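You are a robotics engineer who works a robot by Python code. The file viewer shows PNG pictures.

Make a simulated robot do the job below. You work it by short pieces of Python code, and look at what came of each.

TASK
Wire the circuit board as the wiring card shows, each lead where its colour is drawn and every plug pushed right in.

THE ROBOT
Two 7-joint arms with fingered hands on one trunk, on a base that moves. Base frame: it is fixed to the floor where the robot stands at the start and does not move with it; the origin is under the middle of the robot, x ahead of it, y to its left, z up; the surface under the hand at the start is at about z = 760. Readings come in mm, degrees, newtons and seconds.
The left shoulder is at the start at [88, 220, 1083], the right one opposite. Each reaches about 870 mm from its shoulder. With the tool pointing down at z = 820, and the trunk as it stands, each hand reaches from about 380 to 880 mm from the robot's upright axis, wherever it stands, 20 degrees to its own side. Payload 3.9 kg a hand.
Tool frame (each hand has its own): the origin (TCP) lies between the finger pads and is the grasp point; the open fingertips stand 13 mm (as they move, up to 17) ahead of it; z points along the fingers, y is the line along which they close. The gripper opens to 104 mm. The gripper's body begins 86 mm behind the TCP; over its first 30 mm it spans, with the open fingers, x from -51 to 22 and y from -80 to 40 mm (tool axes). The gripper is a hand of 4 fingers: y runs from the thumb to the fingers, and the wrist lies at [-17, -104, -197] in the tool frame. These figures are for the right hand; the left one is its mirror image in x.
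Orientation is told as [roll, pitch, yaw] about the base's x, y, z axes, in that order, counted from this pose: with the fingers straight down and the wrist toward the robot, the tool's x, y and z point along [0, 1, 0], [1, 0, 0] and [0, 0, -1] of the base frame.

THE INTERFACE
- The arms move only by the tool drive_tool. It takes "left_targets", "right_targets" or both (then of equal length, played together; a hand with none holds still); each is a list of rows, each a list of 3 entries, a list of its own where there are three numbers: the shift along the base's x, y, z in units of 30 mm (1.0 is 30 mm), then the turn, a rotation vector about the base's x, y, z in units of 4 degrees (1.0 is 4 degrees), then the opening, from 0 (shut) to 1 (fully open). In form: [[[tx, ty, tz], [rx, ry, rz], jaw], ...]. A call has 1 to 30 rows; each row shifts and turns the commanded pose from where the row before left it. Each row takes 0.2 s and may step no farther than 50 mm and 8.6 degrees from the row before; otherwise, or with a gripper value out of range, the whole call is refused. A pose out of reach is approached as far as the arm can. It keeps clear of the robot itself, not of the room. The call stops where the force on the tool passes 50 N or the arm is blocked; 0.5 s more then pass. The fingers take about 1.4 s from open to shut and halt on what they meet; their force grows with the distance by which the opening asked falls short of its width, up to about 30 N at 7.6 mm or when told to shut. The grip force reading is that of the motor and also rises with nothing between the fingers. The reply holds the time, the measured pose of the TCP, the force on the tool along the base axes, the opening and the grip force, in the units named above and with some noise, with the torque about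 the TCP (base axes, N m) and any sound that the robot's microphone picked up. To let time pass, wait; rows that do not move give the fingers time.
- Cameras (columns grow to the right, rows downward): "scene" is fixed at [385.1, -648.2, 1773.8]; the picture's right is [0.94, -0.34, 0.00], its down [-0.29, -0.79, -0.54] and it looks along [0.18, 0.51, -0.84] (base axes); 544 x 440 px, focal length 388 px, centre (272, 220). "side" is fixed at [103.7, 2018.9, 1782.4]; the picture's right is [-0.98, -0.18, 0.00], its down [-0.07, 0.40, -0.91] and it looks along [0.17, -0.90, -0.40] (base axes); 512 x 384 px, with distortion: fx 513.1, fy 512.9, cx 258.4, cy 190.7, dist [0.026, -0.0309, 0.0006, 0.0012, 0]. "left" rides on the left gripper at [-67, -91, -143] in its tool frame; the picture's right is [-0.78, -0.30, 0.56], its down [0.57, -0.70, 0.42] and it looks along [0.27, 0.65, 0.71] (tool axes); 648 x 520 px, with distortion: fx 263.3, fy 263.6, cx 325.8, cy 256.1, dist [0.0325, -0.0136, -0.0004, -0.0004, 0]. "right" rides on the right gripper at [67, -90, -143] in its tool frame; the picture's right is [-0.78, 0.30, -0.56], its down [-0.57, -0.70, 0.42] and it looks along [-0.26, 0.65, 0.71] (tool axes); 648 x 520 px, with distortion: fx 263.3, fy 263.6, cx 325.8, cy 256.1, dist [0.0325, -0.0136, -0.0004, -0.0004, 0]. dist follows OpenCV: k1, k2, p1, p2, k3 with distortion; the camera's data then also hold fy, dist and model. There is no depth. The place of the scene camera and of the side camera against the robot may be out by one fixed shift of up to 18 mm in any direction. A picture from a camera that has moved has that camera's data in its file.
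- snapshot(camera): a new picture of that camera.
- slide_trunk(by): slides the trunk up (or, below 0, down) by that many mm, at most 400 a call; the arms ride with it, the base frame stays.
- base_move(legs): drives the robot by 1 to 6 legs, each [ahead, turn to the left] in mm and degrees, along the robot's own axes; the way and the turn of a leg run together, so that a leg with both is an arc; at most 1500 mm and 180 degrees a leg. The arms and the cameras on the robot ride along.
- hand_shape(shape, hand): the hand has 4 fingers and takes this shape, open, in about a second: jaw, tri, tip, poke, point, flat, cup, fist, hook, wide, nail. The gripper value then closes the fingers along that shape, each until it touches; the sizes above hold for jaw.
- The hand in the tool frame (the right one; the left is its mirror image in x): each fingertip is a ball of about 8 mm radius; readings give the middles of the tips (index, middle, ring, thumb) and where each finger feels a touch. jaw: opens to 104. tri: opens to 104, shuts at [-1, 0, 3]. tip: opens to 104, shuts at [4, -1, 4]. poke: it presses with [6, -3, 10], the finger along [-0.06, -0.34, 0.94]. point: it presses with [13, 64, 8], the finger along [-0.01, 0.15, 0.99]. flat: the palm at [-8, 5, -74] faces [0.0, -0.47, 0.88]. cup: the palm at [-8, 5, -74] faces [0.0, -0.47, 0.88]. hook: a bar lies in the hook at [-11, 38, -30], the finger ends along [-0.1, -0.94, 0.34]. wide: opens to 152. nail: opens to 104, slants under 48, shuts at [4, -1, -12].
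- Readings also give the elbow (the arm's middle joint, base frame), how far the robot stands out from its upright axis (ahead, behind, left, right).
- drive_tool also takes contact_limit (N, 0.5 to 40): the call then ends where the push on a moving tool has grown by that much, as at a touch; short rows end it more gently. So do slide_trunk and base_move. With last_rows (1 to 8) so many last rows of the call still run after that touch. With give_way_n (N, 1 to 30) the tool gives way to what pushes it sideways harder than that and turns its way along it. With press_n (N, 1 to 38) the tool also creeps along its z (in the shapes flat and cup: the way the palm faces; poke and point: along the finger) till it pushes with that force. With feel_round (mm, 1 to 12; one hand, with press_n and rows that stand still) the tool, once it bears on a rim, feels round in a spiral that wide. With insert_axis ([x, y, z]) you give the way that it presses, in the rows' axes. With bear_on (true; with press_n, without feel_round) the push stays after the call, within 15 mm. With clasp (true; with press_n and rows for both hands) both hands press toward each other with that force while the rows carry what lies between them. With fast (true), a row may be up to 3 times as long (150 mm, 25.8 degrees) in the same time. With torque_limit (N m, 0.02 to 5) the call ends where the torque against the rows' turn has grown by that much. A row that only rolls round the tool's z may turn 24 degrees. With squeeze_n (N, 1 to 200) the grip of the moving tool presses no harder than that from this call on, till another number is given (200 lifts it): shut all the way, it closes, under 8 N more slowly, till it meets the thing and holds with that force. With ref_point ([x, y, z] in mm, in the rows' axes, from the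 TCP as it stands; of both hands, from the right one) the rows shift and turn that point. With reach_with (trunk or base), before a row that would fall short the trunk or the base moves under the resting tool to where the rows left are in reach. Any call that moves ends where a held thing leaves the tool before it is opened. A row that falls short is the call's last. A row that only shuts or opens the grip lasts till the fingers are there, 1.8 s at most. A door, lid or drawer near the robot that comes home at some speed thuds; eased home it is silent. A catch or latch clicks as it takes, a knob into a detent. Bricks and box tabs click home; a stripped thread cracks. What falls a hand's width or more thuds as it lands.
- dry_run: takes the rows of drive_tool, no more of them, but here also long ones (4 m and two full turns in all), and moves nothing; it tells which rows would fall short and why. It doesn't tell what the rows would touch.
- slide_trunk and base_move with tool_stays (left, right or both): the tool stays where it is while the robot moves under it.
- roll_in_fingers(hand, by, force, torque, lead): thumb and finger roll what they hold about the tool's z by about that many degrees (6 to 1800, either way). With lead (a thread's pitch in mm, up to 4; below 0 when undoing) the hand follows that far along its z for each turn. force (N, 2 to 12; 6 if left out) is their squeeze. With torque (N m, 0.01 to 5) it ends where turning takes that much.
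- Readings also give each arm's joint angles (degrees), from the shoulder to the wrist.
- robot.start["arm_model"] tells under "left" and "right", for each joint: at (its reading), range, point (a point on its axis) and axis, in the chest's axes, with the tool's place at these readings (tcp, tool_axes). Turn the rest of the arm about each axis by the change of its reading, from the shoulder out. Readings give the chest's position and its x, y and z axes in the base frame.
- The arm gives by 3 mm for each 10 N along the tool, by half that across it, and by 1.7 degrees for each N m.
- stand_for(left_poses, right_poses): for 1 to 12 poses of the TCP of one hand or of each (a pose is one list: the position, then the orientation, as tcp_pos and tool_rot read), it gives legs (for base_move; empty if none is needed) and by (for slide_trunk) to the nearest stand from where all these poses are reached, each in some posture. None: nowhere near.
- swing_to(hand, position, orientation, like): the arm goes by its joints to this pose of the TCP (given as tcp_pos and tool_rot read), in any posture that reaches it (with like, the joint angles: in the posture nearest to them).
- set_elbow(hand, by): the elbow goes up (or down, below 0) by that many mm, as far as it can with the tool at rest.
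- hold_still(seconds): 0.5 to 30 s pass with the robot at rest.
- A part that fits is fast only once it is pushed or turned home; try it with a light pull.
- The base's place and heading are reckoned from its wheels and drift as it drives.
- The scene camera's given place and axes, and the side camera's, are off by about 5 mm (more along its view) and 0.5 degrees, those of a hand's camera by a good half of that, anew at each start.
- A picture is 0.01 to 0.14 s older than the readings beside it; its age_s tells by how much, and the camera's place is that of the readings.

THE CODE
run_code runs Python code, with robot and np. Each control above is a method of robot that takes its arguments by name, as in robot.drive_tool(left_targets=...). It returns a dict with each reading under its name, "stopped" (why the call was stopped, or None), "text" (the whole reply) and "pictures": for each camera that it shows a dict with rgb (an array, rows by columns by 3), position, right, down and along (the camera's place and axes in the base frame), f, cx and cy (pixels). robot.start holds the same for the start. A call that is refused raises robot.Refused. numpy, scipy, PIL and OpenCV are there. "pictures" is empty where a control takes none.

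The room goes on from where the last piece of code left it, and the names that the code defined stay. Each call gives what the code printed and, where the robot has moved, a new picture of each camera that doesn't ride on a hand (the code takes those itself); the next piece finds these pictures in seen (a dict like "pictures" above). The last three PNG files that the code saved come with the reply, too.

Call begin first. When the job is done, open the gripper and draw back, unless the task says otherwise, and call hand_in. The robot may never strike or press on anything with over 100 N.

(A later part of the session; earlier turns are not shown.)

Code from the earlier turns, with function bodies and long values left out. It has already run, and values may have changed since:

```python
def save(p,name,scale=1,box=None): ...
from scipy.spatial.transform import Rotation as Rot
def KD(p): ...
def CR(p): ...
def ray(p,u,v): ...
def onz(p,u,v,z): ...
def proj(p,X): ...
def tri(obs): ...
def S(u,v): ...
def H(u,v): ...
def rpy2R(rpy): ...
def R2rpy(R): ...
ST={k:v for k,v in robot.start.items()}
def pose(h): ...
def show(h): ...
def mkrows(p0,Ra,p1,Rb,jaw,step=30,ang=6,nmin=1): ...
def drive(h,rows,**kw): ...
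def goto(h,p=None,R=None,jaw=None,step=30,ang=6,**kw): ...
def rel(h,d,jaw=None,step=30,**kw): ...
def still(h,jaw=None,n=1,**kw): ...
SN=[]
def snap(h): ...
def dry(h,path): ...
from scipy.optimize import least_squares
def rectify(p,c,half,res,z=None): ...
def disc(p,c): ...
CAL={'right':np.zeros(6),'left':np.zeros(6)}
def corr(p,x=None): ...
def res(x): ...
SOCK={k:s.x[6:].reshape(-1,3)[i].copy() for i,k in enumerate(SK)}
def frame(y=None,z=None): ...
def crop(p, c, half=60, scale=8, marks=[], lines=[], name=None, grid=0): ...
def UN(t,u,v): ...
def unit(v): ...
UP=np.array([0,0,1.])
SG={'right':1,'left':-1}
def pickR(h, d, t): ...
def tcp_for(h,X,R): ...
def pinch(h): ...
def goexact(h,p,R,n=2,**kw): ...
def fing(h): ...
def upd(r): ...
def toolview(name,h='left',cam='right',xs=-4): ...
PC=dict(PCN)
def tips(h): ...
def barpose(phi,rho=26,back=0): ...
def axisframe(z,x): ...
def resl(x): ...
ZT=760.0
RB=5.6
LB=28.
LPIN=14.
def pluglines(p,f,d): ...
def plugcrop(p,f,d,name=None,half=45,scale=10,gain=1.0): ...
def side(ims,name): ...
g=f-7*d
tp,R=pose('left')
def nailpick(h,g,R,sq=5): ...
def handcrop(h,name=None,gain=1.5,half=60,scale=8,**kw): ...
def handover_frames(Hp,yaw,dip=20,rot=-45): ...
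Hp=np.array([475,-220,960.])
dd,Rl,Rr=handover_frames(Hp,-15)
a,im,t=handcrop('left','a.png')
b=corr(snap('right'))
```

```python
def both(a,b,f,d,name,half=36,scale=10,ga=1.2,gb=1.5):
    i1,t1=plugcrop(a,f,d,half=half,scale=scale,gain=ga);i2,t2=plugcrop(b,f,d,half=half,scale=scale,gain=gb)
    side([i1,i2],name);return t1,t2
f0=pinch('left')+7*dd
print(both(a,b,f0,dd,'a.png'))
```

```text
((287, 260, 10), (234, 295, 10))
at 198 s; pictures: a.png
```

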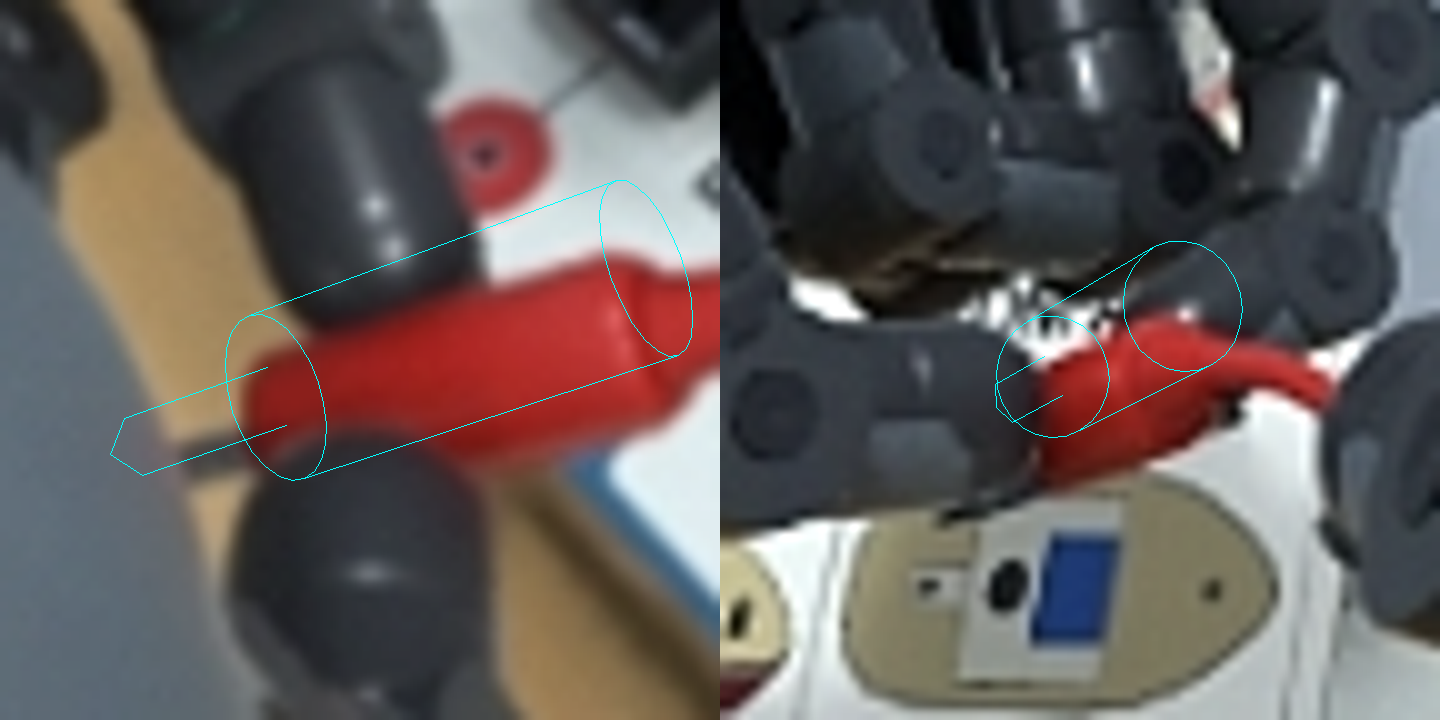

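```python
def fitplug(obs,f0,d0,wpos=0.02,wdir=0.3):
    f0=np.array(f0,float);d0=unit(d0);e1=unit(np.cross(d0,[0.3,0.5,0.8]));e2=np.cross(d0,e1)
    rs=[(k,)+ray(p,*uv) for p,k,uv in obs]
    def un(x): return f0+x[:3],unit(d0+x[3]*e1+x[4]*e2)
    def rf(x):
        f,d=un(x);r=[]
        for k,o,v in rs:
            if k in('front','back','tip'):
                X=f+d*{'front':0,'back':-LB,'tip':LPIN}[k];r+=list(np.cross(X-o,v))
            else:
                dist=(f-o)@unit(np.cross(v,d));r.append(dist if k=='axis' else abs(dist)-RB)
        return np.r_[r,wpos*x[:3],wdir*x[3:]]
    s=least_squares(rf,np.zeros(5));print('res',np.round(s.fun[:-5],1));return un(s.x)
t1,t2=(287,260,10),(234,295,10)
obs=[(a,'back',UN(t1,645,342)),(a,'front',UN(t1,295,428)),(b,'back',UN(t2,452,385)),(b,'axis',UN(t2,320,431))]
f,d=fitplug(obs,f0,dd);print(f,d,f-f0,np.degrees(np.arccos(d@dd)))
both(a,b,f,d,'a.png')
TC=np.array([-0.9,0,3.6]) # middle of the tri grip in the tool frame
Rr2=axisframe(d,Rr[:,0]);GR=23.5
goexact('right',f-d*(GR+25)-Rr2@TC,Rr2,step=10);still('right');show('right');fing('right');show('left')
a=corr(snap('left'));b=corr(snap('right'))
tp,R=pose('right');M=[tp+R@np.array(ST['right_fingertips'][i]) for i in(0,1,3)]
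i1,t1=crop(a,proj(a,f-d*30)[0],70,5,marks=M,lines=pluglines(a,f,d));i2,t2=crop(b,proj(b,f-d*30)[0],70,5,marks=M,lines=pluglines(b,f,d));side([i1,i2],'b.png');print(t1,t2)
```

```text
res [ 0.6 -0.2  0.3 -0.6  0.3 -0.3 -0.2  0.1 -0.1 -0.4]
[ 476.51 -212.82  953.66] [ 0.32  0.9  -0.3 ] [ 0.56  0.88 -5.1 ] 4.801192136809331
right stop: None | pos [460.1, -259.1, 968.3] rot [65.4, -43.5, -1.8] F [-0.8, 0.9, 0.6] M [0.04, 0.02, 0.0] w 31.7 gf 0.1 
   q [-21.0, 30.7, 17.5, 111.4, 132.3, -54.3, -45.8] elb [-10.8, -373.3, 985.8] t 201.2
  tips [8.8, 24.2, 3.6] [0.4, -23.6, 3.4] touch None world []
left stop: None | pos [477.3, -216.7, 946.7] rot [-20.0, 2.3, 1.3] F [-0.5, 0.7, -0.6] M [0.0, -0.02, 0.01] w 5.6 gf 5.4 
   q [59.3, 11.8, -74.3, 100.3, 22.1, -81.8, 105.2] elb [335.3, 207.3, 1080.9] t 201.2
(285, 223, 5) (237, 241, 5)
at 201 s; pictures: scene, side, a.png, b.png
```

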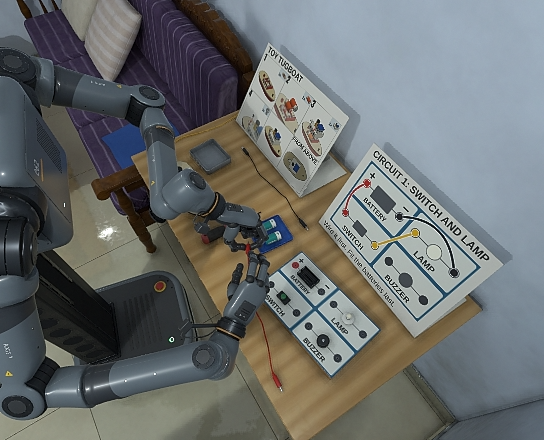

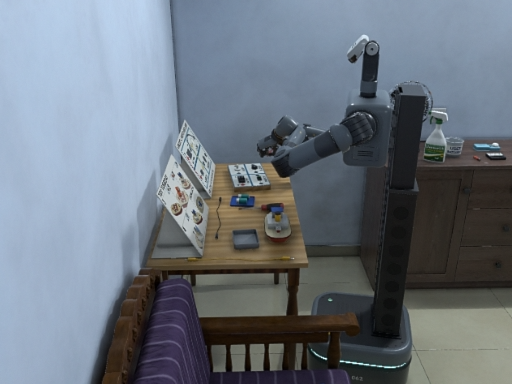

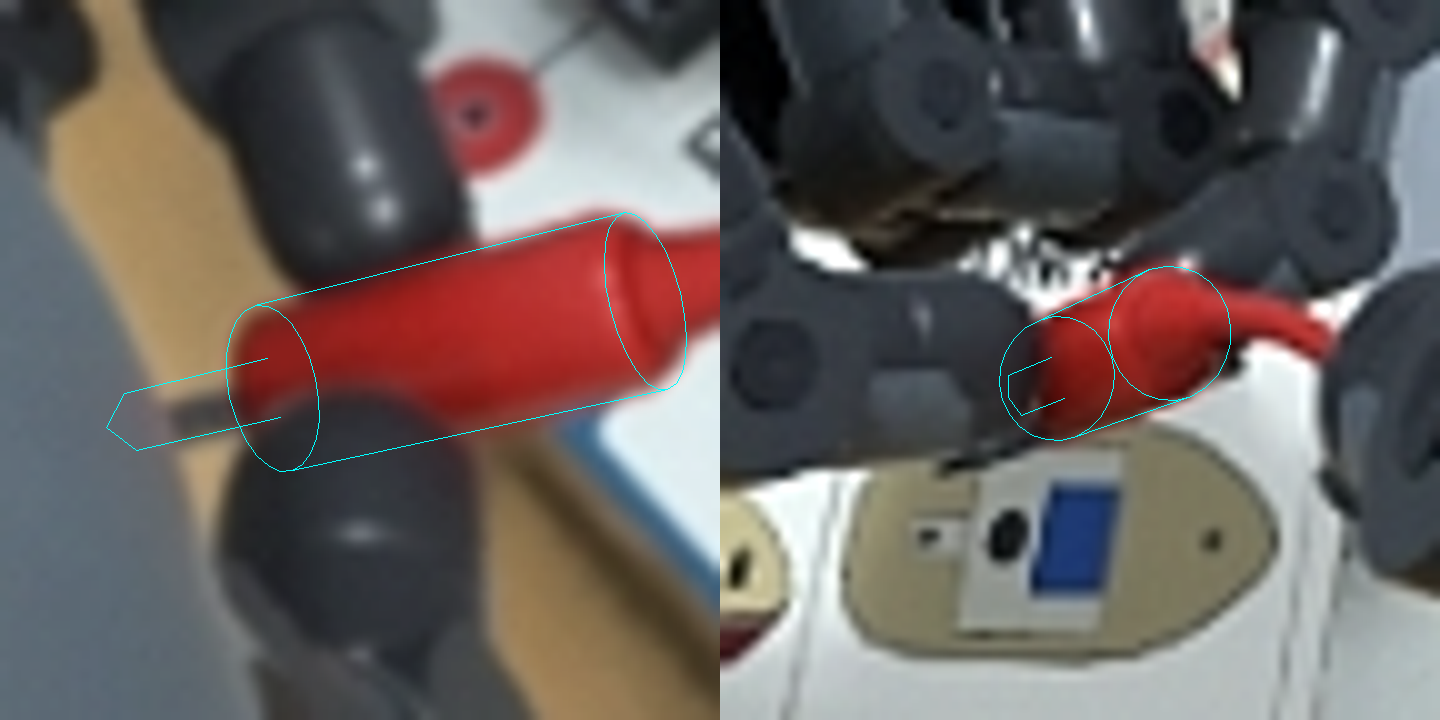

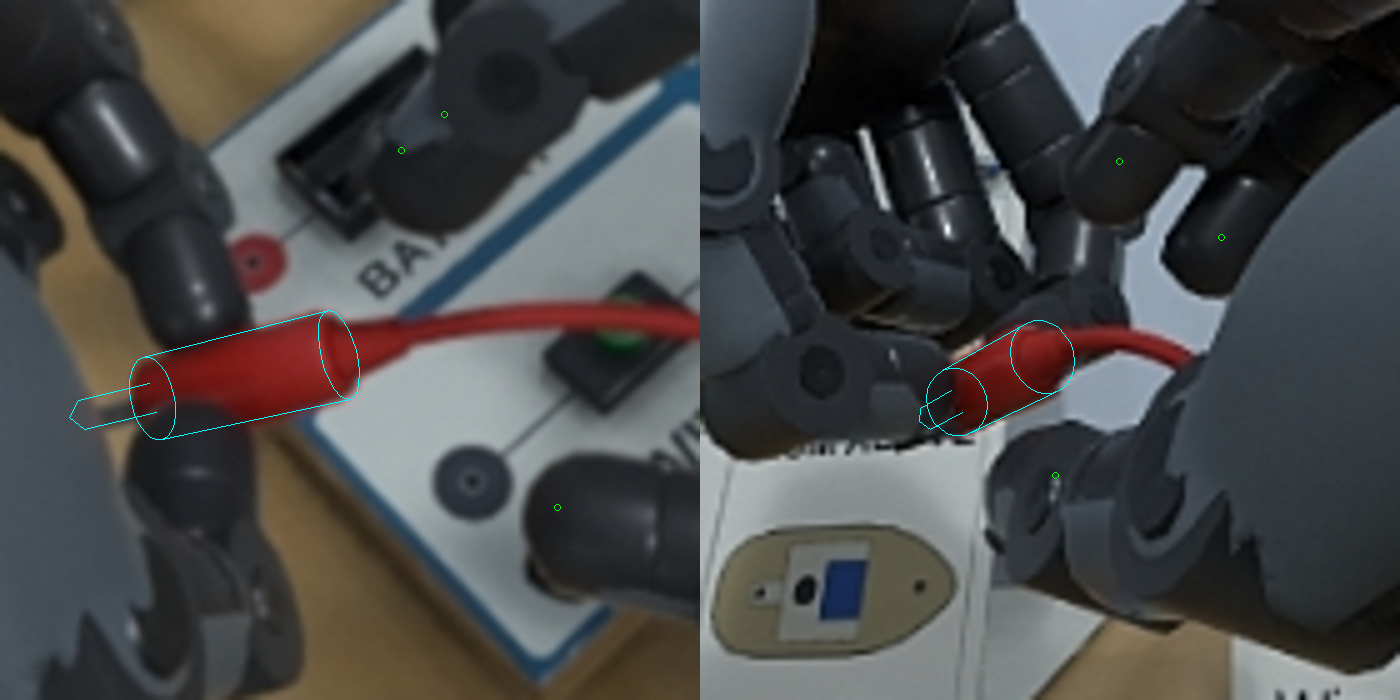

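```python
ra=SN[a['id']]
TIPOBS=[(ra,M[2],UN(t1,585,515)),(ra,M[0],UN(t1,432,178))]
k=[p for p in SN if p['cam']=='left' and abs(p['tcp'][2]-760)<1][0];tt=(273,249,9)
TIPOBS+=[(k,k['tcp']+k['R']@np.array(X),UN(tt,*uv)) for X,uv in(([-8.7,20.5,-11.9],(432,193)),([-0.8,-21,-13],(492,677)))]
def resl2(x):
    return np.r_[resl(x),np.concatenate([0.7*(proj(corr(p,x[:6]),X)[0]-uv) for p,X,uv in TIPOBS])]
s=least_squares(resl2,np.zeros(9));print(s.x,s.fun[:-17].std(),s.fun[-8:]/0.7)
CALnear=s.x[:6].copy()
def near(p,dx=(-3.5,-1.0,0)):
    return corr(SN[p['id']],CAL['left']+np.r_[dx,0,0,0])
for x in (CALnear,CAL['left']+[-3.5,-1,0,0,0,0]):
    a2=corr(ra,x);print([proj(corr(p,x),X)[0]-uv for p,X,uv in TIPOBS])
    obs=[(a2,'back',UN(t1,341,356)),(a2,'front',UN(t1,160,399)),(b,'back',UN(t2,341,355)),(b,'axis',UN(t2,262,397))]
    f2,d2=fitplug(obs,f,d);print(f2,d2,R.T@(f2-tp),R.T@d2)
```

```text
[-0.77  2.13 -5.54 -0.12  0.22 -0.33  0.17  1.13  1.62] 0.5233373532884843 [-1.25  0.26 -1.22 -3.59 -2.04 -0.17 -0.97  3.18]
[array([-1.25,  0.26]), array([-1.22, -3.59]), array([-2.04, -0.17]), array([-0.97,  3.18])]
res [ 0.2 -0.1  0.1 -0.2  0.1 -0.1 -0.1  0.1  0.  -0.2]
[ 478.34 -211.41  953.47] [ 0.32  0.89 -0.31] [-0.17  1.93 53.13] [-0.01 -0.    1.  ]
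[array([0.39, 0.2 ]), array([ 0.3 , -3.75]), array([-0.39, -0.17]), array([0.63, 2.98])]
res [ 0.2  0.1  0.1 -0.1  0.  -0.1 -0.  -0.  -0.2 -0.1]
[ 478.82 -210.43  953.24] [ 0.31  0.9  -0.31] [-0.19  2.1  54.24] [-0.   -0.01  1.  ]
at 201 s; pictures: none, as the robot has not moved
```

```python
CAL['left']=CALnear.copy();PC['left']=np.array([-5.2,-1.5,-12.4])
TC=np.array([-1.0,2.0,3.6])
f,d=np.array([478.34,-211.41,953.47]),unit([0.32,0.89,-0.31])
tp,R=pose('right');tgt=f-d*GR-R@TC;print(R.T@(tgt-tp))
r=goto('right',tgt,R,jaw=0.25,step=5,contact_limit=3);show('right');fing('right');fing('left')
def lookho(f,d,name='b.png'):
    a=corr(snap('left'));b=corr(snap('right'))
    tp,R=pose('right');M=[tp+R@np.array(ST['right_fingertips'][i]) for i in(0,1,3)]
    qa=dict(a);qa['rgb']=np.clip(a['rgb']*1.4,0,255);qb=dict(b);qb['rgb']=np.clip(b['rgb']*1.4,0,255)
    i1,t1=crop(qa,proj(a,f-d*15)[0],50,7,marks=M,lines=pluglines(a,f,d));i2,t2=crop(qb,proj(b,f-d*15)[0],50,7,marks=M,lines=pluglines(b,f,d));side([i1,i2],name);print(t1,t2)
    return a,b,t1,t2
a,b,t1,t2=lookho(f,d);tp,R=pose('right');print(R.T@(f-tp))
lp,lR=pose('left');print([R.T@(lp+lR@np.array(ST['left_fingertips'][i])-tp) for i in(0,3)])
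```

```text
[ 1.13 -0.03 26.04]
right stop: None | pos [467.8, -234.5, 960.5] rot [65.4, -43.5, -1.8] F [0.4, -0.4, -0.1] M [0.02, -0.01, 0.03] w 28.3 gf 0.0 
   q [-19.9, 29.2, 14.2, 112.2, 130.0, -51.6, -46.4] elb [-2.5, -367.6, 978.8] t 202.9
  tips [9.1, 21.3, 3.9] [0.1, -20.7, 2.3] touch None world []
  tips [-8.1, 7.3, -12.3] [0.1, -15.1, -14.0] touch [[-6.0, 2.1, -11.5], None, None, [-1.4, -7.6, -12.3]] world [[479.9, -218.3, 959.5], None, None, [470.0, -214.0, 959.0]]
(285, 248, 7) (265, 258, 7)
[-1.03  2.28 26.22]
[array([-4.12, 12.4 , 18.51]), array([12.91, -4.39, 18.48])]
at 203 s; pictures: scene, side, b.png
```

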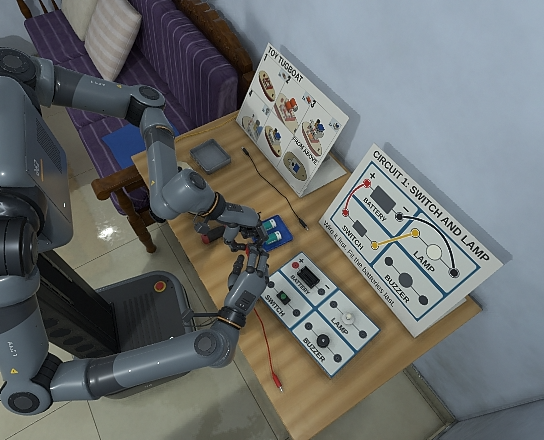

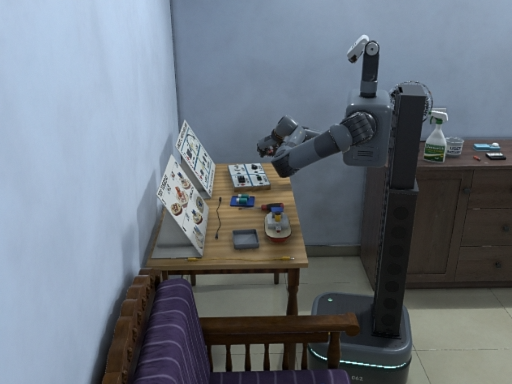

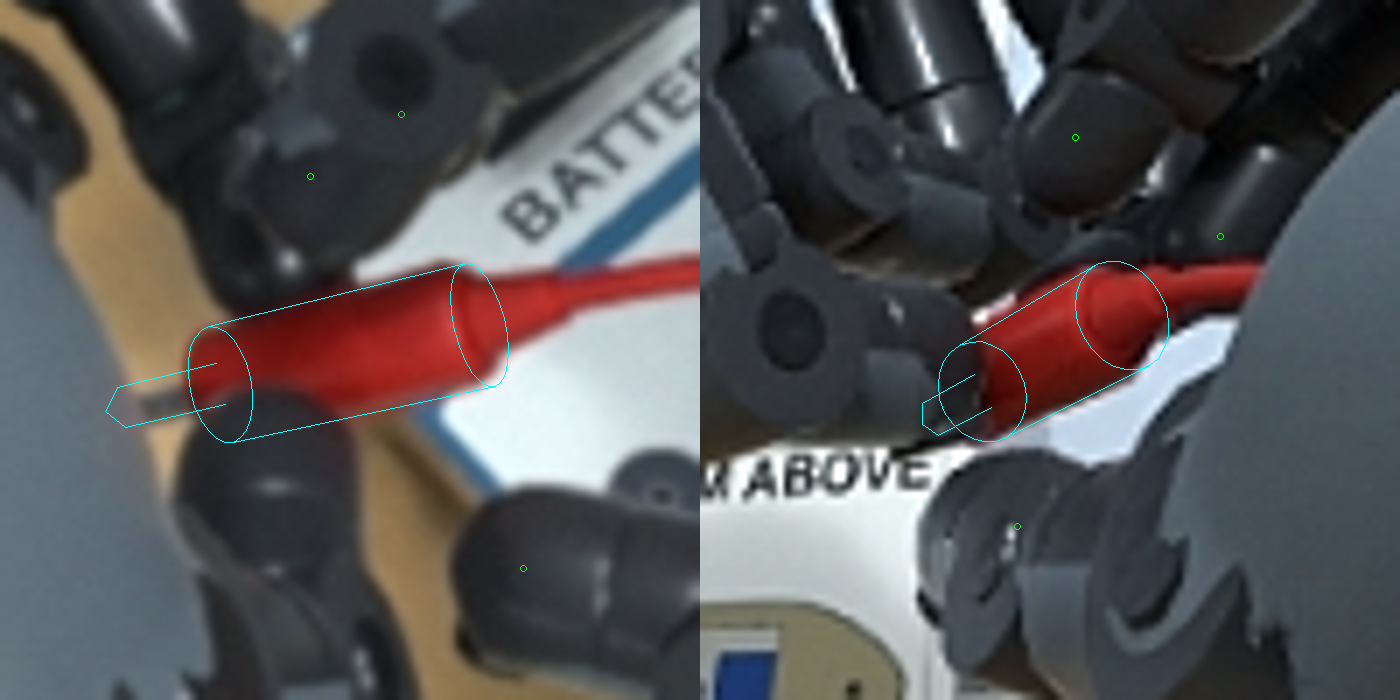

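```python
still('right',0.0,n=8,squeeze_n=7);show('right');print(ST['right_fingertips'],ST['right_touch']);fing('left')
a,b,t1,t2=lookho(f,d)
```

```text
right stop: None | pos [467.8, -234.7, 960.6] rot [65.4, -43.5, -1.8] F [1.1, -0.3, 1.6] M [-0.02, -0.03, -0.03] w 4.4 gf 5.2 
   q [-19.9, 29.2, 14.3, 112.2, 130.0, -51.7, -46.4] elb [-2.5, -367.6, 978.8] t 206.9
[[7.4, 8.7, 4.5], [-11.5, 8.8, 4.0], [-30.2, -4.7, -64.4], [-0.2, -10.4, 2.3]] [[2.9, 3.8, 3.7], [-7.5, 3.6, 4.1], None, [1.0, -4.7, 1.9]]
  tips [-7.6, 6.6, -11.2] [-1.1, -15.6, -12.9] touch [[-5.4, 2.6, -10.8], None, None, [-3.1, -9.3, -11.5]] world [[480.3, -218.0, 958.4], None, None, [468.4, -215.9, 958.7]]
(285, 248, 7) (265, 258, 7)
at 207 s; pictures: scene, side, b.png
```

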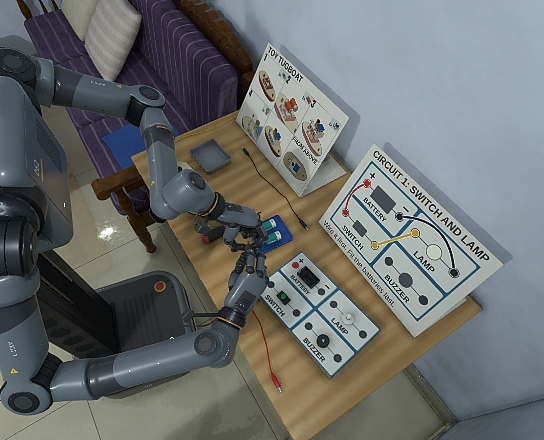

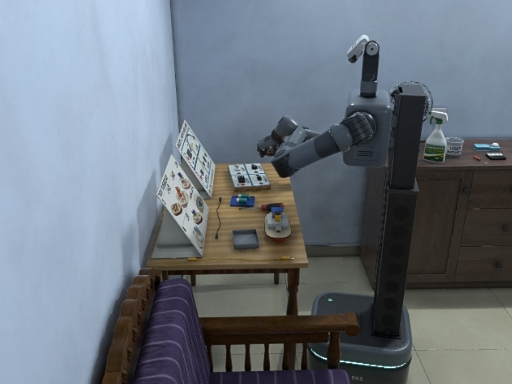

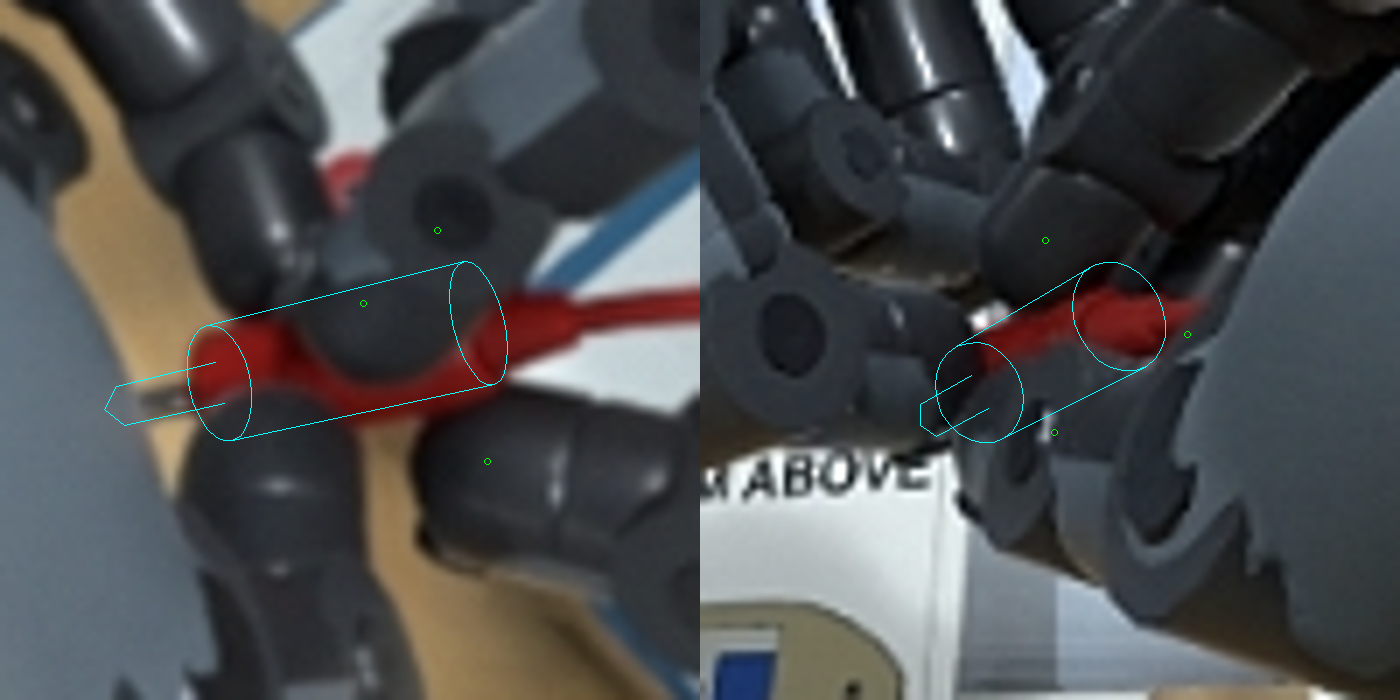

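```python
still('right',0.0,n=2,squeeze_n=10)
still('left',0.25,n=3);print(ST['right_fingertips'],ST['right_touch'])
lp,lR=pose('left')
goto('left',lp+d*25-lR[:,2]*5,step=8);goto('left',lp+d*60-lR[:,2]*20,step=15)
show('right');print(ST['right_fingertips'],ST['right_touch'])
a,b,t1,t2=lookho(f,d,'a.png')
still('right',0.0,n=5,squeeze_n=16);show('right');print(ST['right_fingertips'],ST['right_touch'])
a,b,t1,t2=lookho(f,d,'b.png')
```

```text
[[7.4, 8.7, 4.5], [-11.5, 8.8, 4.0], [-30.4, -3.7, -64.9], [0.2, -10.9, 3.4]] [[3.1, 5.0, 3.6], [-7.3, 3.8, 4.5], None, [-0.1, -4.2, 1.6]]
right stop: None | pos [467.7, -234.3, 960.5] rot [65.4, -43.4, -1.8] F [0.0, 0.4, -1.0] M [-0.03, 0.0, 0.0] w 3.9 gf 7.3 
   q [-19.9, 29.2, 14.2, 112.2, 130.0, -51.7, -46.4] elb [-2.5, -367.6, 978.8] t 214.8
[[7.4, 8.7, 4.5], [-11.5, 8.8, 4.0], [-30.4, -3.7, -64.9], [0.2, -10.9, 3.4]] [[3.1, 5.1, 4.3], [-7.2, 4.3, 4.4], None, [0.0, -3.9, 2.4]]
(390, 235, 7) (265, 258, 7)
right stop: None | pos [467.7, -234.5, 960.4] rot [65.4, -43.4, -1.8] F [0.7, -0.4, -0.4] M [-0.02, -0.01, -0.03] w 3.4 gf 13.0 
   q [-20.0, 29.2, 14.2, 112.2, 130.0, -51.7, -46.4] elb [-2.5, -367.6, 978.8] t 215.9
[[7.4, 8.7, 4.5], [-11.3, 7.1, 4.0], [-30.4, -3.7, -64.9], [0.4, -10.0, 1.7]] [[4.2, 5.1, 4.5], [-7.0, 3.7, 3.5], None, [-0.2, -3.7, 2.2]]
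(391, 237, 7) (265, 258, 7)
at 216 s; pictures: scene, side, a.png, b.png
```

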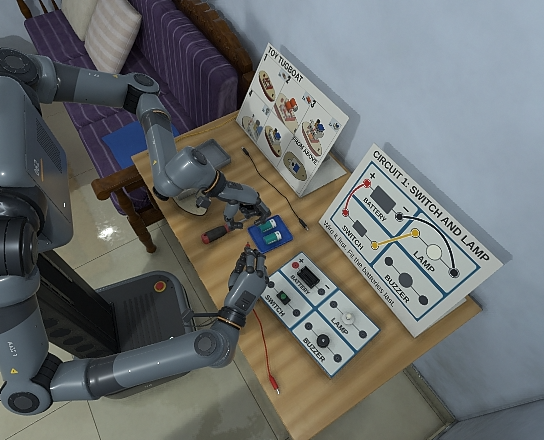

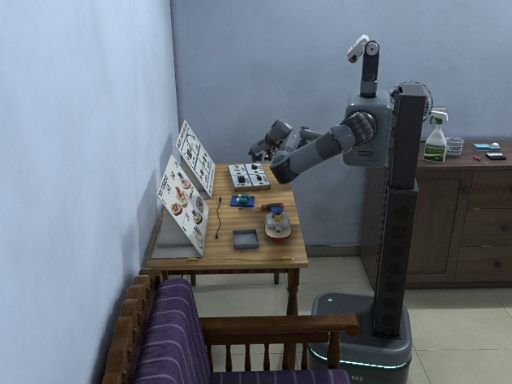

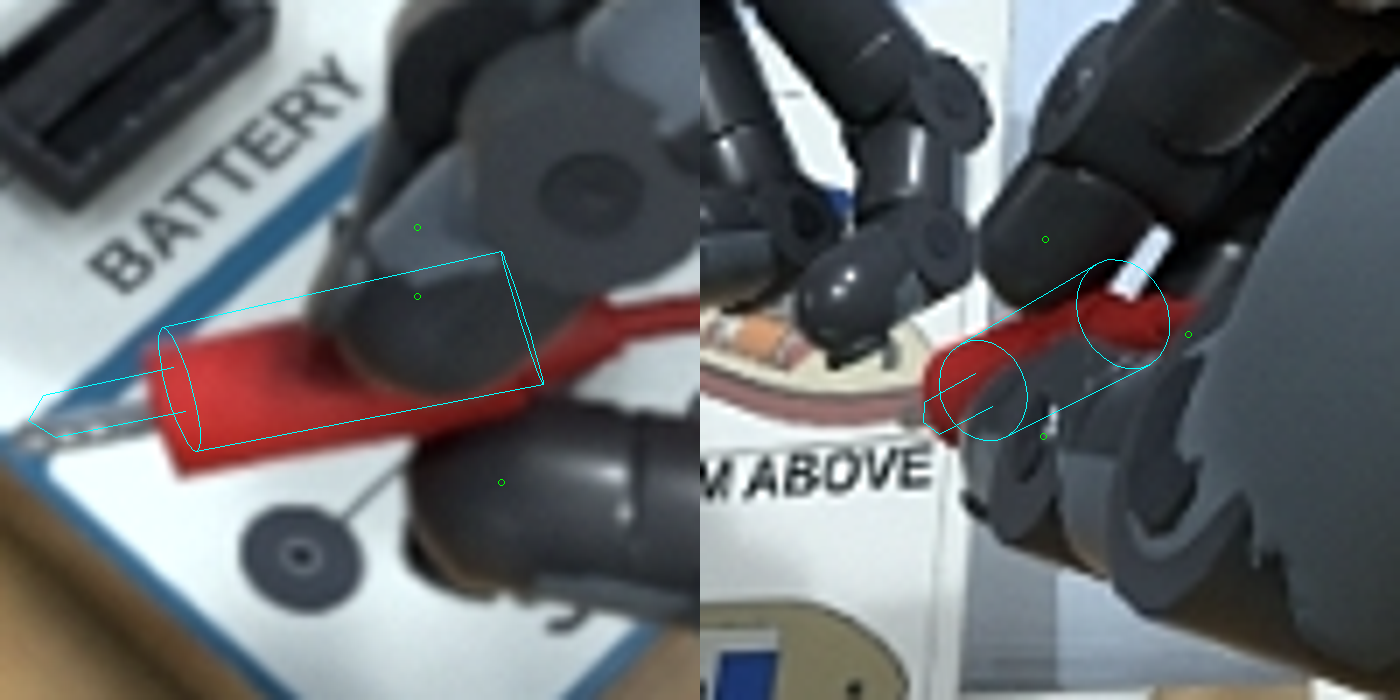

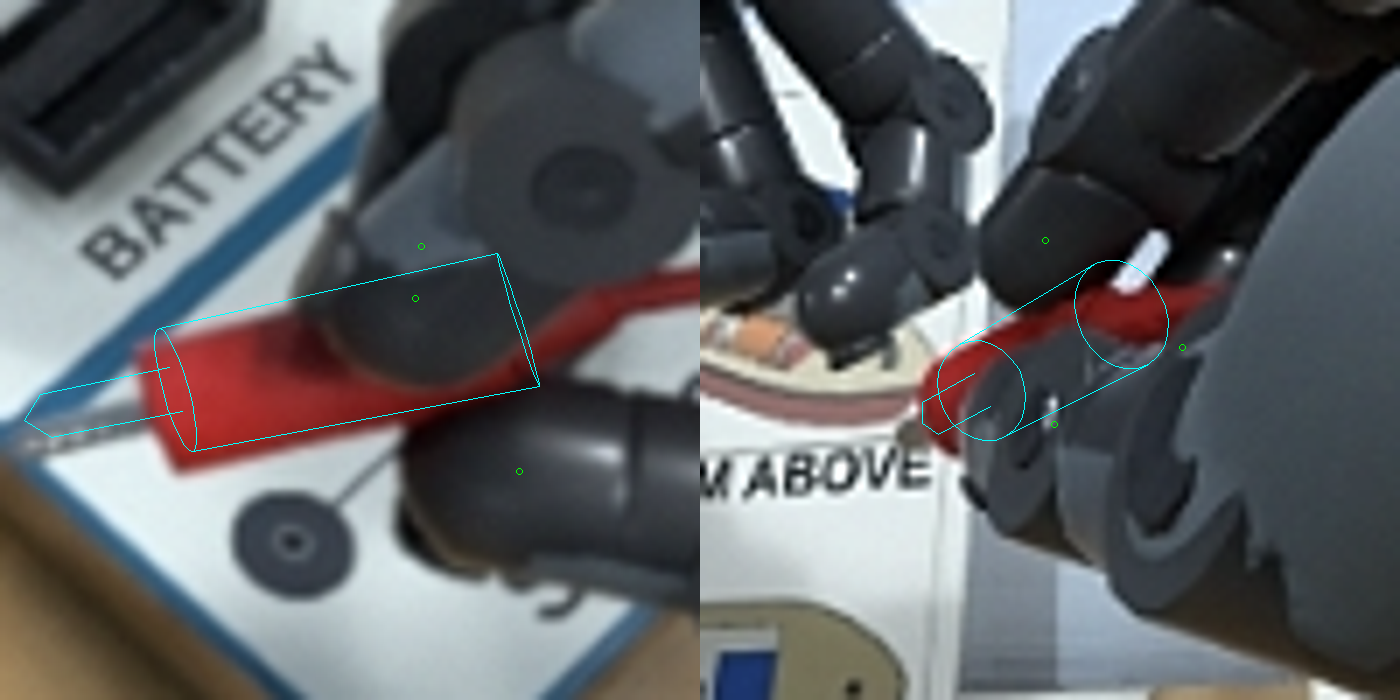

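```python
def observe_pose(X,rpy,px=(520,280),dist=220,h='left'):
    R=rpy2R(rpy);p=[q for q in SN if q['cam']==h][-1];c=corr(p)
    o,v=ray(c,*px);o_t=p['R'].T@(o-p['tcp']);v_t=p['R'].T@v
    cam=np.array(X)-R@v_t*dist;tp=cam-R@o_t
    print('cam',cam,'view',R@v_t,'tcp',tp,'pinch',tp+R@PC[h],'wrist',tp+R@[17*-SG[h],-104,-197])
    return tp,R
Sx=SOCK['bat+']
for rpy in([-35,0,-25],[-40,-10,-20],[-30,-20,-30]):
    OP=observe_pose(Sx+[0,0,15],rpy)
TIPT=np.array([-1.5,0,42.])
Ri=rpy2R([0,0,25])
print(dry('right',[(Sx+[-60,-30,150],Ri),(Sx+[0,0,15]-Ri@TIPT,Ri),(Sx+[0,0,-14]-Ri@TIPT,Ri)])['text'].split('\n')[0])
```

```text
cam [605.34 -60.5  948.3 ] view [-0.03 -0.76 -0.65] tcp [ 678.51 -127.45  789.31] pinch [ 678.36 -124.23  802.45] wrist [637.9   31.53 940.94]
cam [574.72 -42.16 921.04] view [ 0.11 -0.84 -0.52] tcp [ 672.82 -124.16  784.05] pinch [ 670.7  -119.15  796.43] wrist [601.5   50.41 903.85]
cam [570.73 -48.31 929.54] view [ 0.13 -0.82 -0.56] tcp [ 687.51 -133.96  810.63] pinch [ 683.19 -129.51  822.65] wrist [611.47  40.68 927.39]
every row is in reach
at 216 s; pictures: scene, side
```

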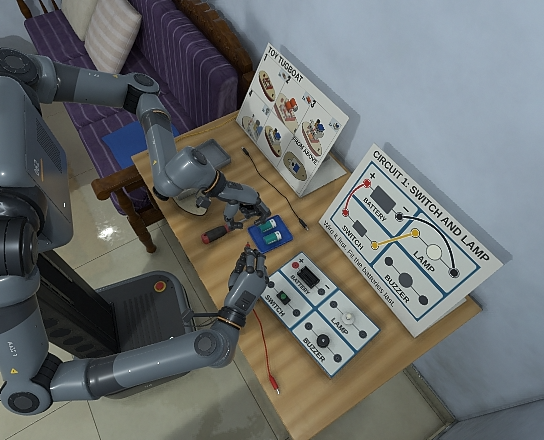

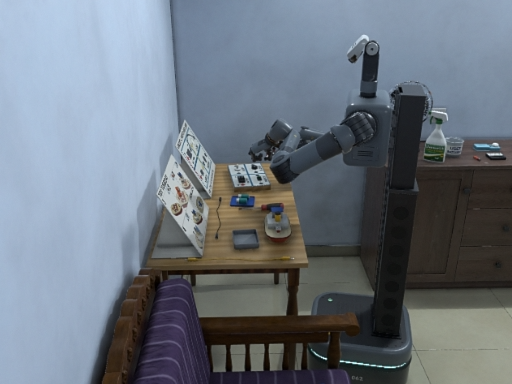

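```python
def seg(a,b,r,n=4): return [np.r_[np.array(a)+(np.array(b)-np.array(a))*t,r] for t in np.linspace(0,1,n)]
HM=np.array(seg([9,20,-10],[12,38,-45],12)+seg([12,38,-45],[10,15,-100],14)+seg([0,-20,-10],[0,-45,-25],12)+seg([0,-45,-25],[0,-35,-95],20)
 +seg([-11,5,-32],[-38,30,-38],13)+seg([-38,30,-38],[-36,10,-100],14)+seg([-15,0,-95],[-17,-60,-140],40)+seg([-17,-60,-140],[-17,-104,-197],52)+seg([20,-70,-140],[72,-97,-152],22))
def handpts(h,p,R,ext=0):
    M=HM.copy()
    if ext: M=np.vstack([M,[[8,15,3,10],[-11,15,3,10],[0,-15,3,10]]])
    M[:,0]*=SG[h];return M[:,:3]@R.T+p,M[:,3]
def envclear(P,r):
    cl=[P[:,2]-r-ZT]
    for BL,BR,TL in(([726,-106,762],[812,-512,762],[878,-72,1018]),([630,433,762],[722,15,762],[782,466,1018])):
        BL,BR,TL=map(np.array,(BL,BR,TL));u=BR-BL;v=TL-BL;v=v-unit(u)*(v@unit(u))
        s_=np.clip((P-BL)@u/(u@u),0,1);t_=np.clip((P-BL)@v/(v@v),0,1)
        cl.append(np.linalg.norm(P-(BL+s_[:,None]*u+t_[:,None]*v),axis=1)-r)
    for lo,hi in(([470,-540,760],[745,-190,822]),([540,-150,760],[670,-20,795]),([300,30,760],[440,300,880]),([380,-70,760],[600,30,795])):
        cl.append(np.linalg.norm(P-np.clip(P,lo,hi),axis=1)-r)
    return np.array([c.min() for c in cl])
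def handclear(pl_,Rl_,pr_,Rr_):
    A,ra_=handpts('left',pl_,Rl_);B,rb_=handpts('right',pr_,Rr_,1)
    return (np.linalg.norm(A[:,None]-B[None],axis=2)-ra_[:,None]-rb_[None]).min()
def find_obs(X,pr_,Rr_,az=-90,dep=28,n=4000,seed=0):
    rg=np.random.default_rng(seed);p=[q for q in SN if q['cam']=='left'][-1];c=corr(p);o_t=p['R'].T@(c['position']-p['tcp']);out=[]
    want=np.array([np.cos(np.radians(dep))*np.cos(np.radians(az)),np.cos(np.radians(dep))*np.sin(np.radians(az)),-np.sin(np.radians(dep))])
    for i in range(n):
        rpy=rg.uniform([-70,-45,-70],[0,20,10]);R=rpy2R(rpy);dist=rg.uniform(170,330);v=unit(want+rg.normal(0,0.12,3))
        cam=X-v*dist;tp=cam-R@o_t;vc=(CR(c).T@p['R'])@(R.T@v)
        if vc[2]<0.3:continue
        u_,v_=325.8+263*vc[0]/vc[2],256+263*vc[1]/vc[2]
        if not(410<u_<580 and 100<v_<450):continue
        e=envclear(*handpts('left',tp,R)).min();hc=min(handclear(tp,R,pr_+[0,0,dz],Rr_) for dz in(-15,40))
        if e<25 or hc<30:continue
        out.append((dist+300*np.linalg.norm(v-want)+0.5*np.linalg.norm(rpy-[-35,-10,-25]),rpy,tp,dist,(int(u_),int(v_)),e,hc,v))
    out.sort(key=lambda x:x[0]);return out[:4]
O=find_obs(Sx+[0,0,12],Sx-Ri@TIPT,Ri,az=-85)
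for o in O: print(o)
print(dry('left',[(O[0][2],rpy2R(O[0][1]))])['text'].split('\n')[0])
```

```text
(np.float64(258.56592609410393), array([-11.1 , -41.34, -52.32]), array([ 709.95, -154.15,  855.3 ]), 219.76792587868954, (551, 283), np.float64(30.74235170817363), np.float64(62.40422854126831), array([ 0.12, -0.86, -0.49]))
(np.float64(263.7173203399224), array([ -4.8 , -40.26, -58.78]), array([ 710.49, -144.61,  852.34]), 227.99754174365955, (541, 252), np.float64(29.947443845703177), np.float64(63.21344668619834), array([ 0.1 , -0.88, -0.46]))
(np.float64(280.1625410747433), array([-43.92, -34.89, -28.3 ]), array([ 690.81, -144.22,  859.22]), 246.72116617111095, (500, 368), np.float64(33.25913210955082), np.float64(60.38367555182913), array([ 0.11, -0.85, -0.52]))
(np.float64(282.16097554727367), array([-37.87, -31.71, -33.61]), array([ 687.89, -144.82,  849.96]), 244.6944003884163, (494, 339), np.float64(28.09419129435912), np.float64(57.77323749106863), array([ 0.11, -0.84, -0.54]))
left hand would fall short: row 1 (row 1: the arm is stretched; short by 5.0 mm and 1.0 degrees; another posture of the arm reaches the last pose; with reach_with the robot looks for a place from which the rows are in reach)
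at 216 s; pictures: scene, side
```

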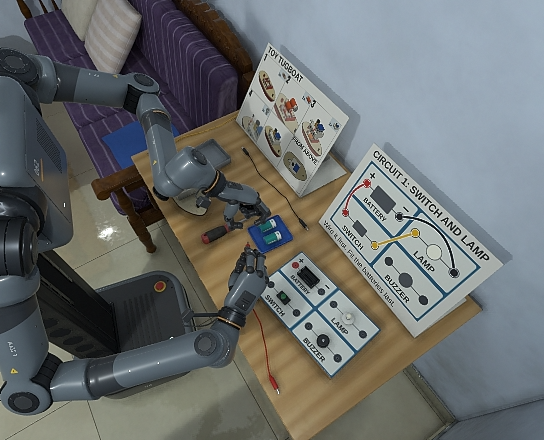

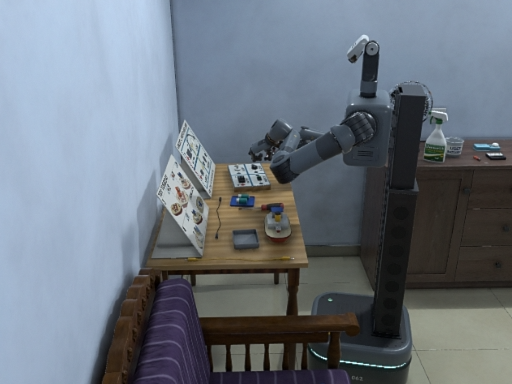

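```python
Ri=rpy2R([0,0,30])
O=find_obs(Sx+[0,0,12],Sx-Ri@TIPT,Ri,az=-65)
for o in O: print(o)
o=O[0];OP=(o[2],rpy2R(o[1]))
tx=dry('left',[(OP[0]+[-80,100,100],OP[1]),OP])['text'].split('\n')[0];print(tx)
if tx.startswith('every'):
    goto('left',OP[0]+[-80,100,100],OP[1]);show('left')
    goto('right',Sx+[-70,-40,150],Ri,step=20,ang=5);show('right');print(ST['right_fingertips'],ST['right_touch'])
    goexact('right',Sx+[0,0,12]-Ri@TIPT,Ri,step=15);show('right')
    goto('left',*OP,step=15,contact_limit=5);still('left');show('left');print(ST['right_fingertips'],ST['right_touch'])
    tp,R=pose('right');d=R[:,2];f=tp+R@TIPT-LPIN*d
    a=corr(snap('left'));b=corr(snap('right'));print(both(a,b,f+10*d,d,'a.png',half=45,scale=8));save(a,'b.png',2)
```

```text
(np.float64(235.2119517057004), array([-11.91, -44.35, -40.8 ]), array([ 696.96, -177.96,  856.94]), 182.58080594650238, (545, 331), np.float64(27.155611279489094), np.float64(35.76301128694381), array([ 0.33, -0.77, -0.55]))
(np.float64(256.8749776714153), array([-13.98, -40.44, -30.45]), array([ 690.1 , -121.61,  857.53]), 218.13927791196937, (575, 296), np.float64(31.80990527213862), np.float64(70.48970664584354), array([ 0.34, -0.78, -0.53]))
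(np.float64(261.89028216988527), array([-31.56, -42.55, -22.12]), array([ 705.33, -167.78,  864.16]), 193.18710343821482, (568, 403), np.float64(34.42499375965804), np.float64(39.30903894536684), array([ 0.27, -0.76, -0.6 ]))
(np.float64(264.16099732888546), array([-41.14, -38.65, -16.89]), array([ 668.31, -154.39,  862.06]), 222.05581537685816, (486, 381), np.float64(33.657158738796056), np.float64(35.00556552844081), array([ 0.36, -0.75, -0.55]))
every row is in reach
left stop: None | pos [617.7, -77.6, 956.3] rot [-11.9, -44.0, -40.6] F [-0.2, -0.3, 0.4] M [-0.01, 0.0, 0.02] w 27.0 gf 0.1 
   q [34.3, 34.1, -55.8, 88.5, -28.6, -1.5, 85.2] elb [255.0, 348.3, 1029.5] t 218.6
right stop: None | pos [526.4, -269.9, 941.4] rot [0.0, -0.2, 29.9] F [-0.3, 0.8, -0.3] M [-0.01, -0.02, -0.03] w 3.8 gf 11.0 
   q [10.8, 75.1, -22.2, 124.4, 62.5, -52.7, 15.3] elb [133.0, -497.7, 1145.3] t 222.2
[[7.0, 8.8, 4.5], [-11.3, 7.1, 4.0], [-30.4, -3.7, -64.9], [-0.1, -10.5, 1.4]] [[4.1, 5.7, 4.3], [-6.8, 3.7, 2.9], None, [-0.8, -4.5, 2.0]]
right stop: None | pos [597.6, -225.2, 843.3] rot [-0.2, 0.4, 30.3] F [-0.4, 0.4, -0.4] M [0.03, 0.01, 0.01] w 3.4 gf 10.8 
   q [24.1, 54.8, -38.8, 102.6, 50.6, -50.4, 11.3] elb [199.8, -438.7, 1069.5] t 225.0
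left stop: None | pos [697.0, -178.3, 855.7] rot [-11.9, -44.2, -40.9] F [-0.4, 0.3, 0.0] M [-0.02, -0.02, 0.01] w 27.0 gf 0.0 
   q [45.2, -6.5, -37.3, 29.2, -21.9, 20.6, 52.8] elb [284.3, 144.8, 1029.1] t 232.3
[[8.0, 9.1, 4.2], [-11.3, 7.1, 4.0], [-30.4, -3.7, -64.9], [-0.1, -10.5, 1.4]] [[3.9, 5.4, 4.2], [-6.9, 4.6, 3.3], None, [0.0, -3.8, 2.0]]
((499, 268, 8), (256, 271, 8))
at 232 s; pictures: scene, side, a.png, b.png
```

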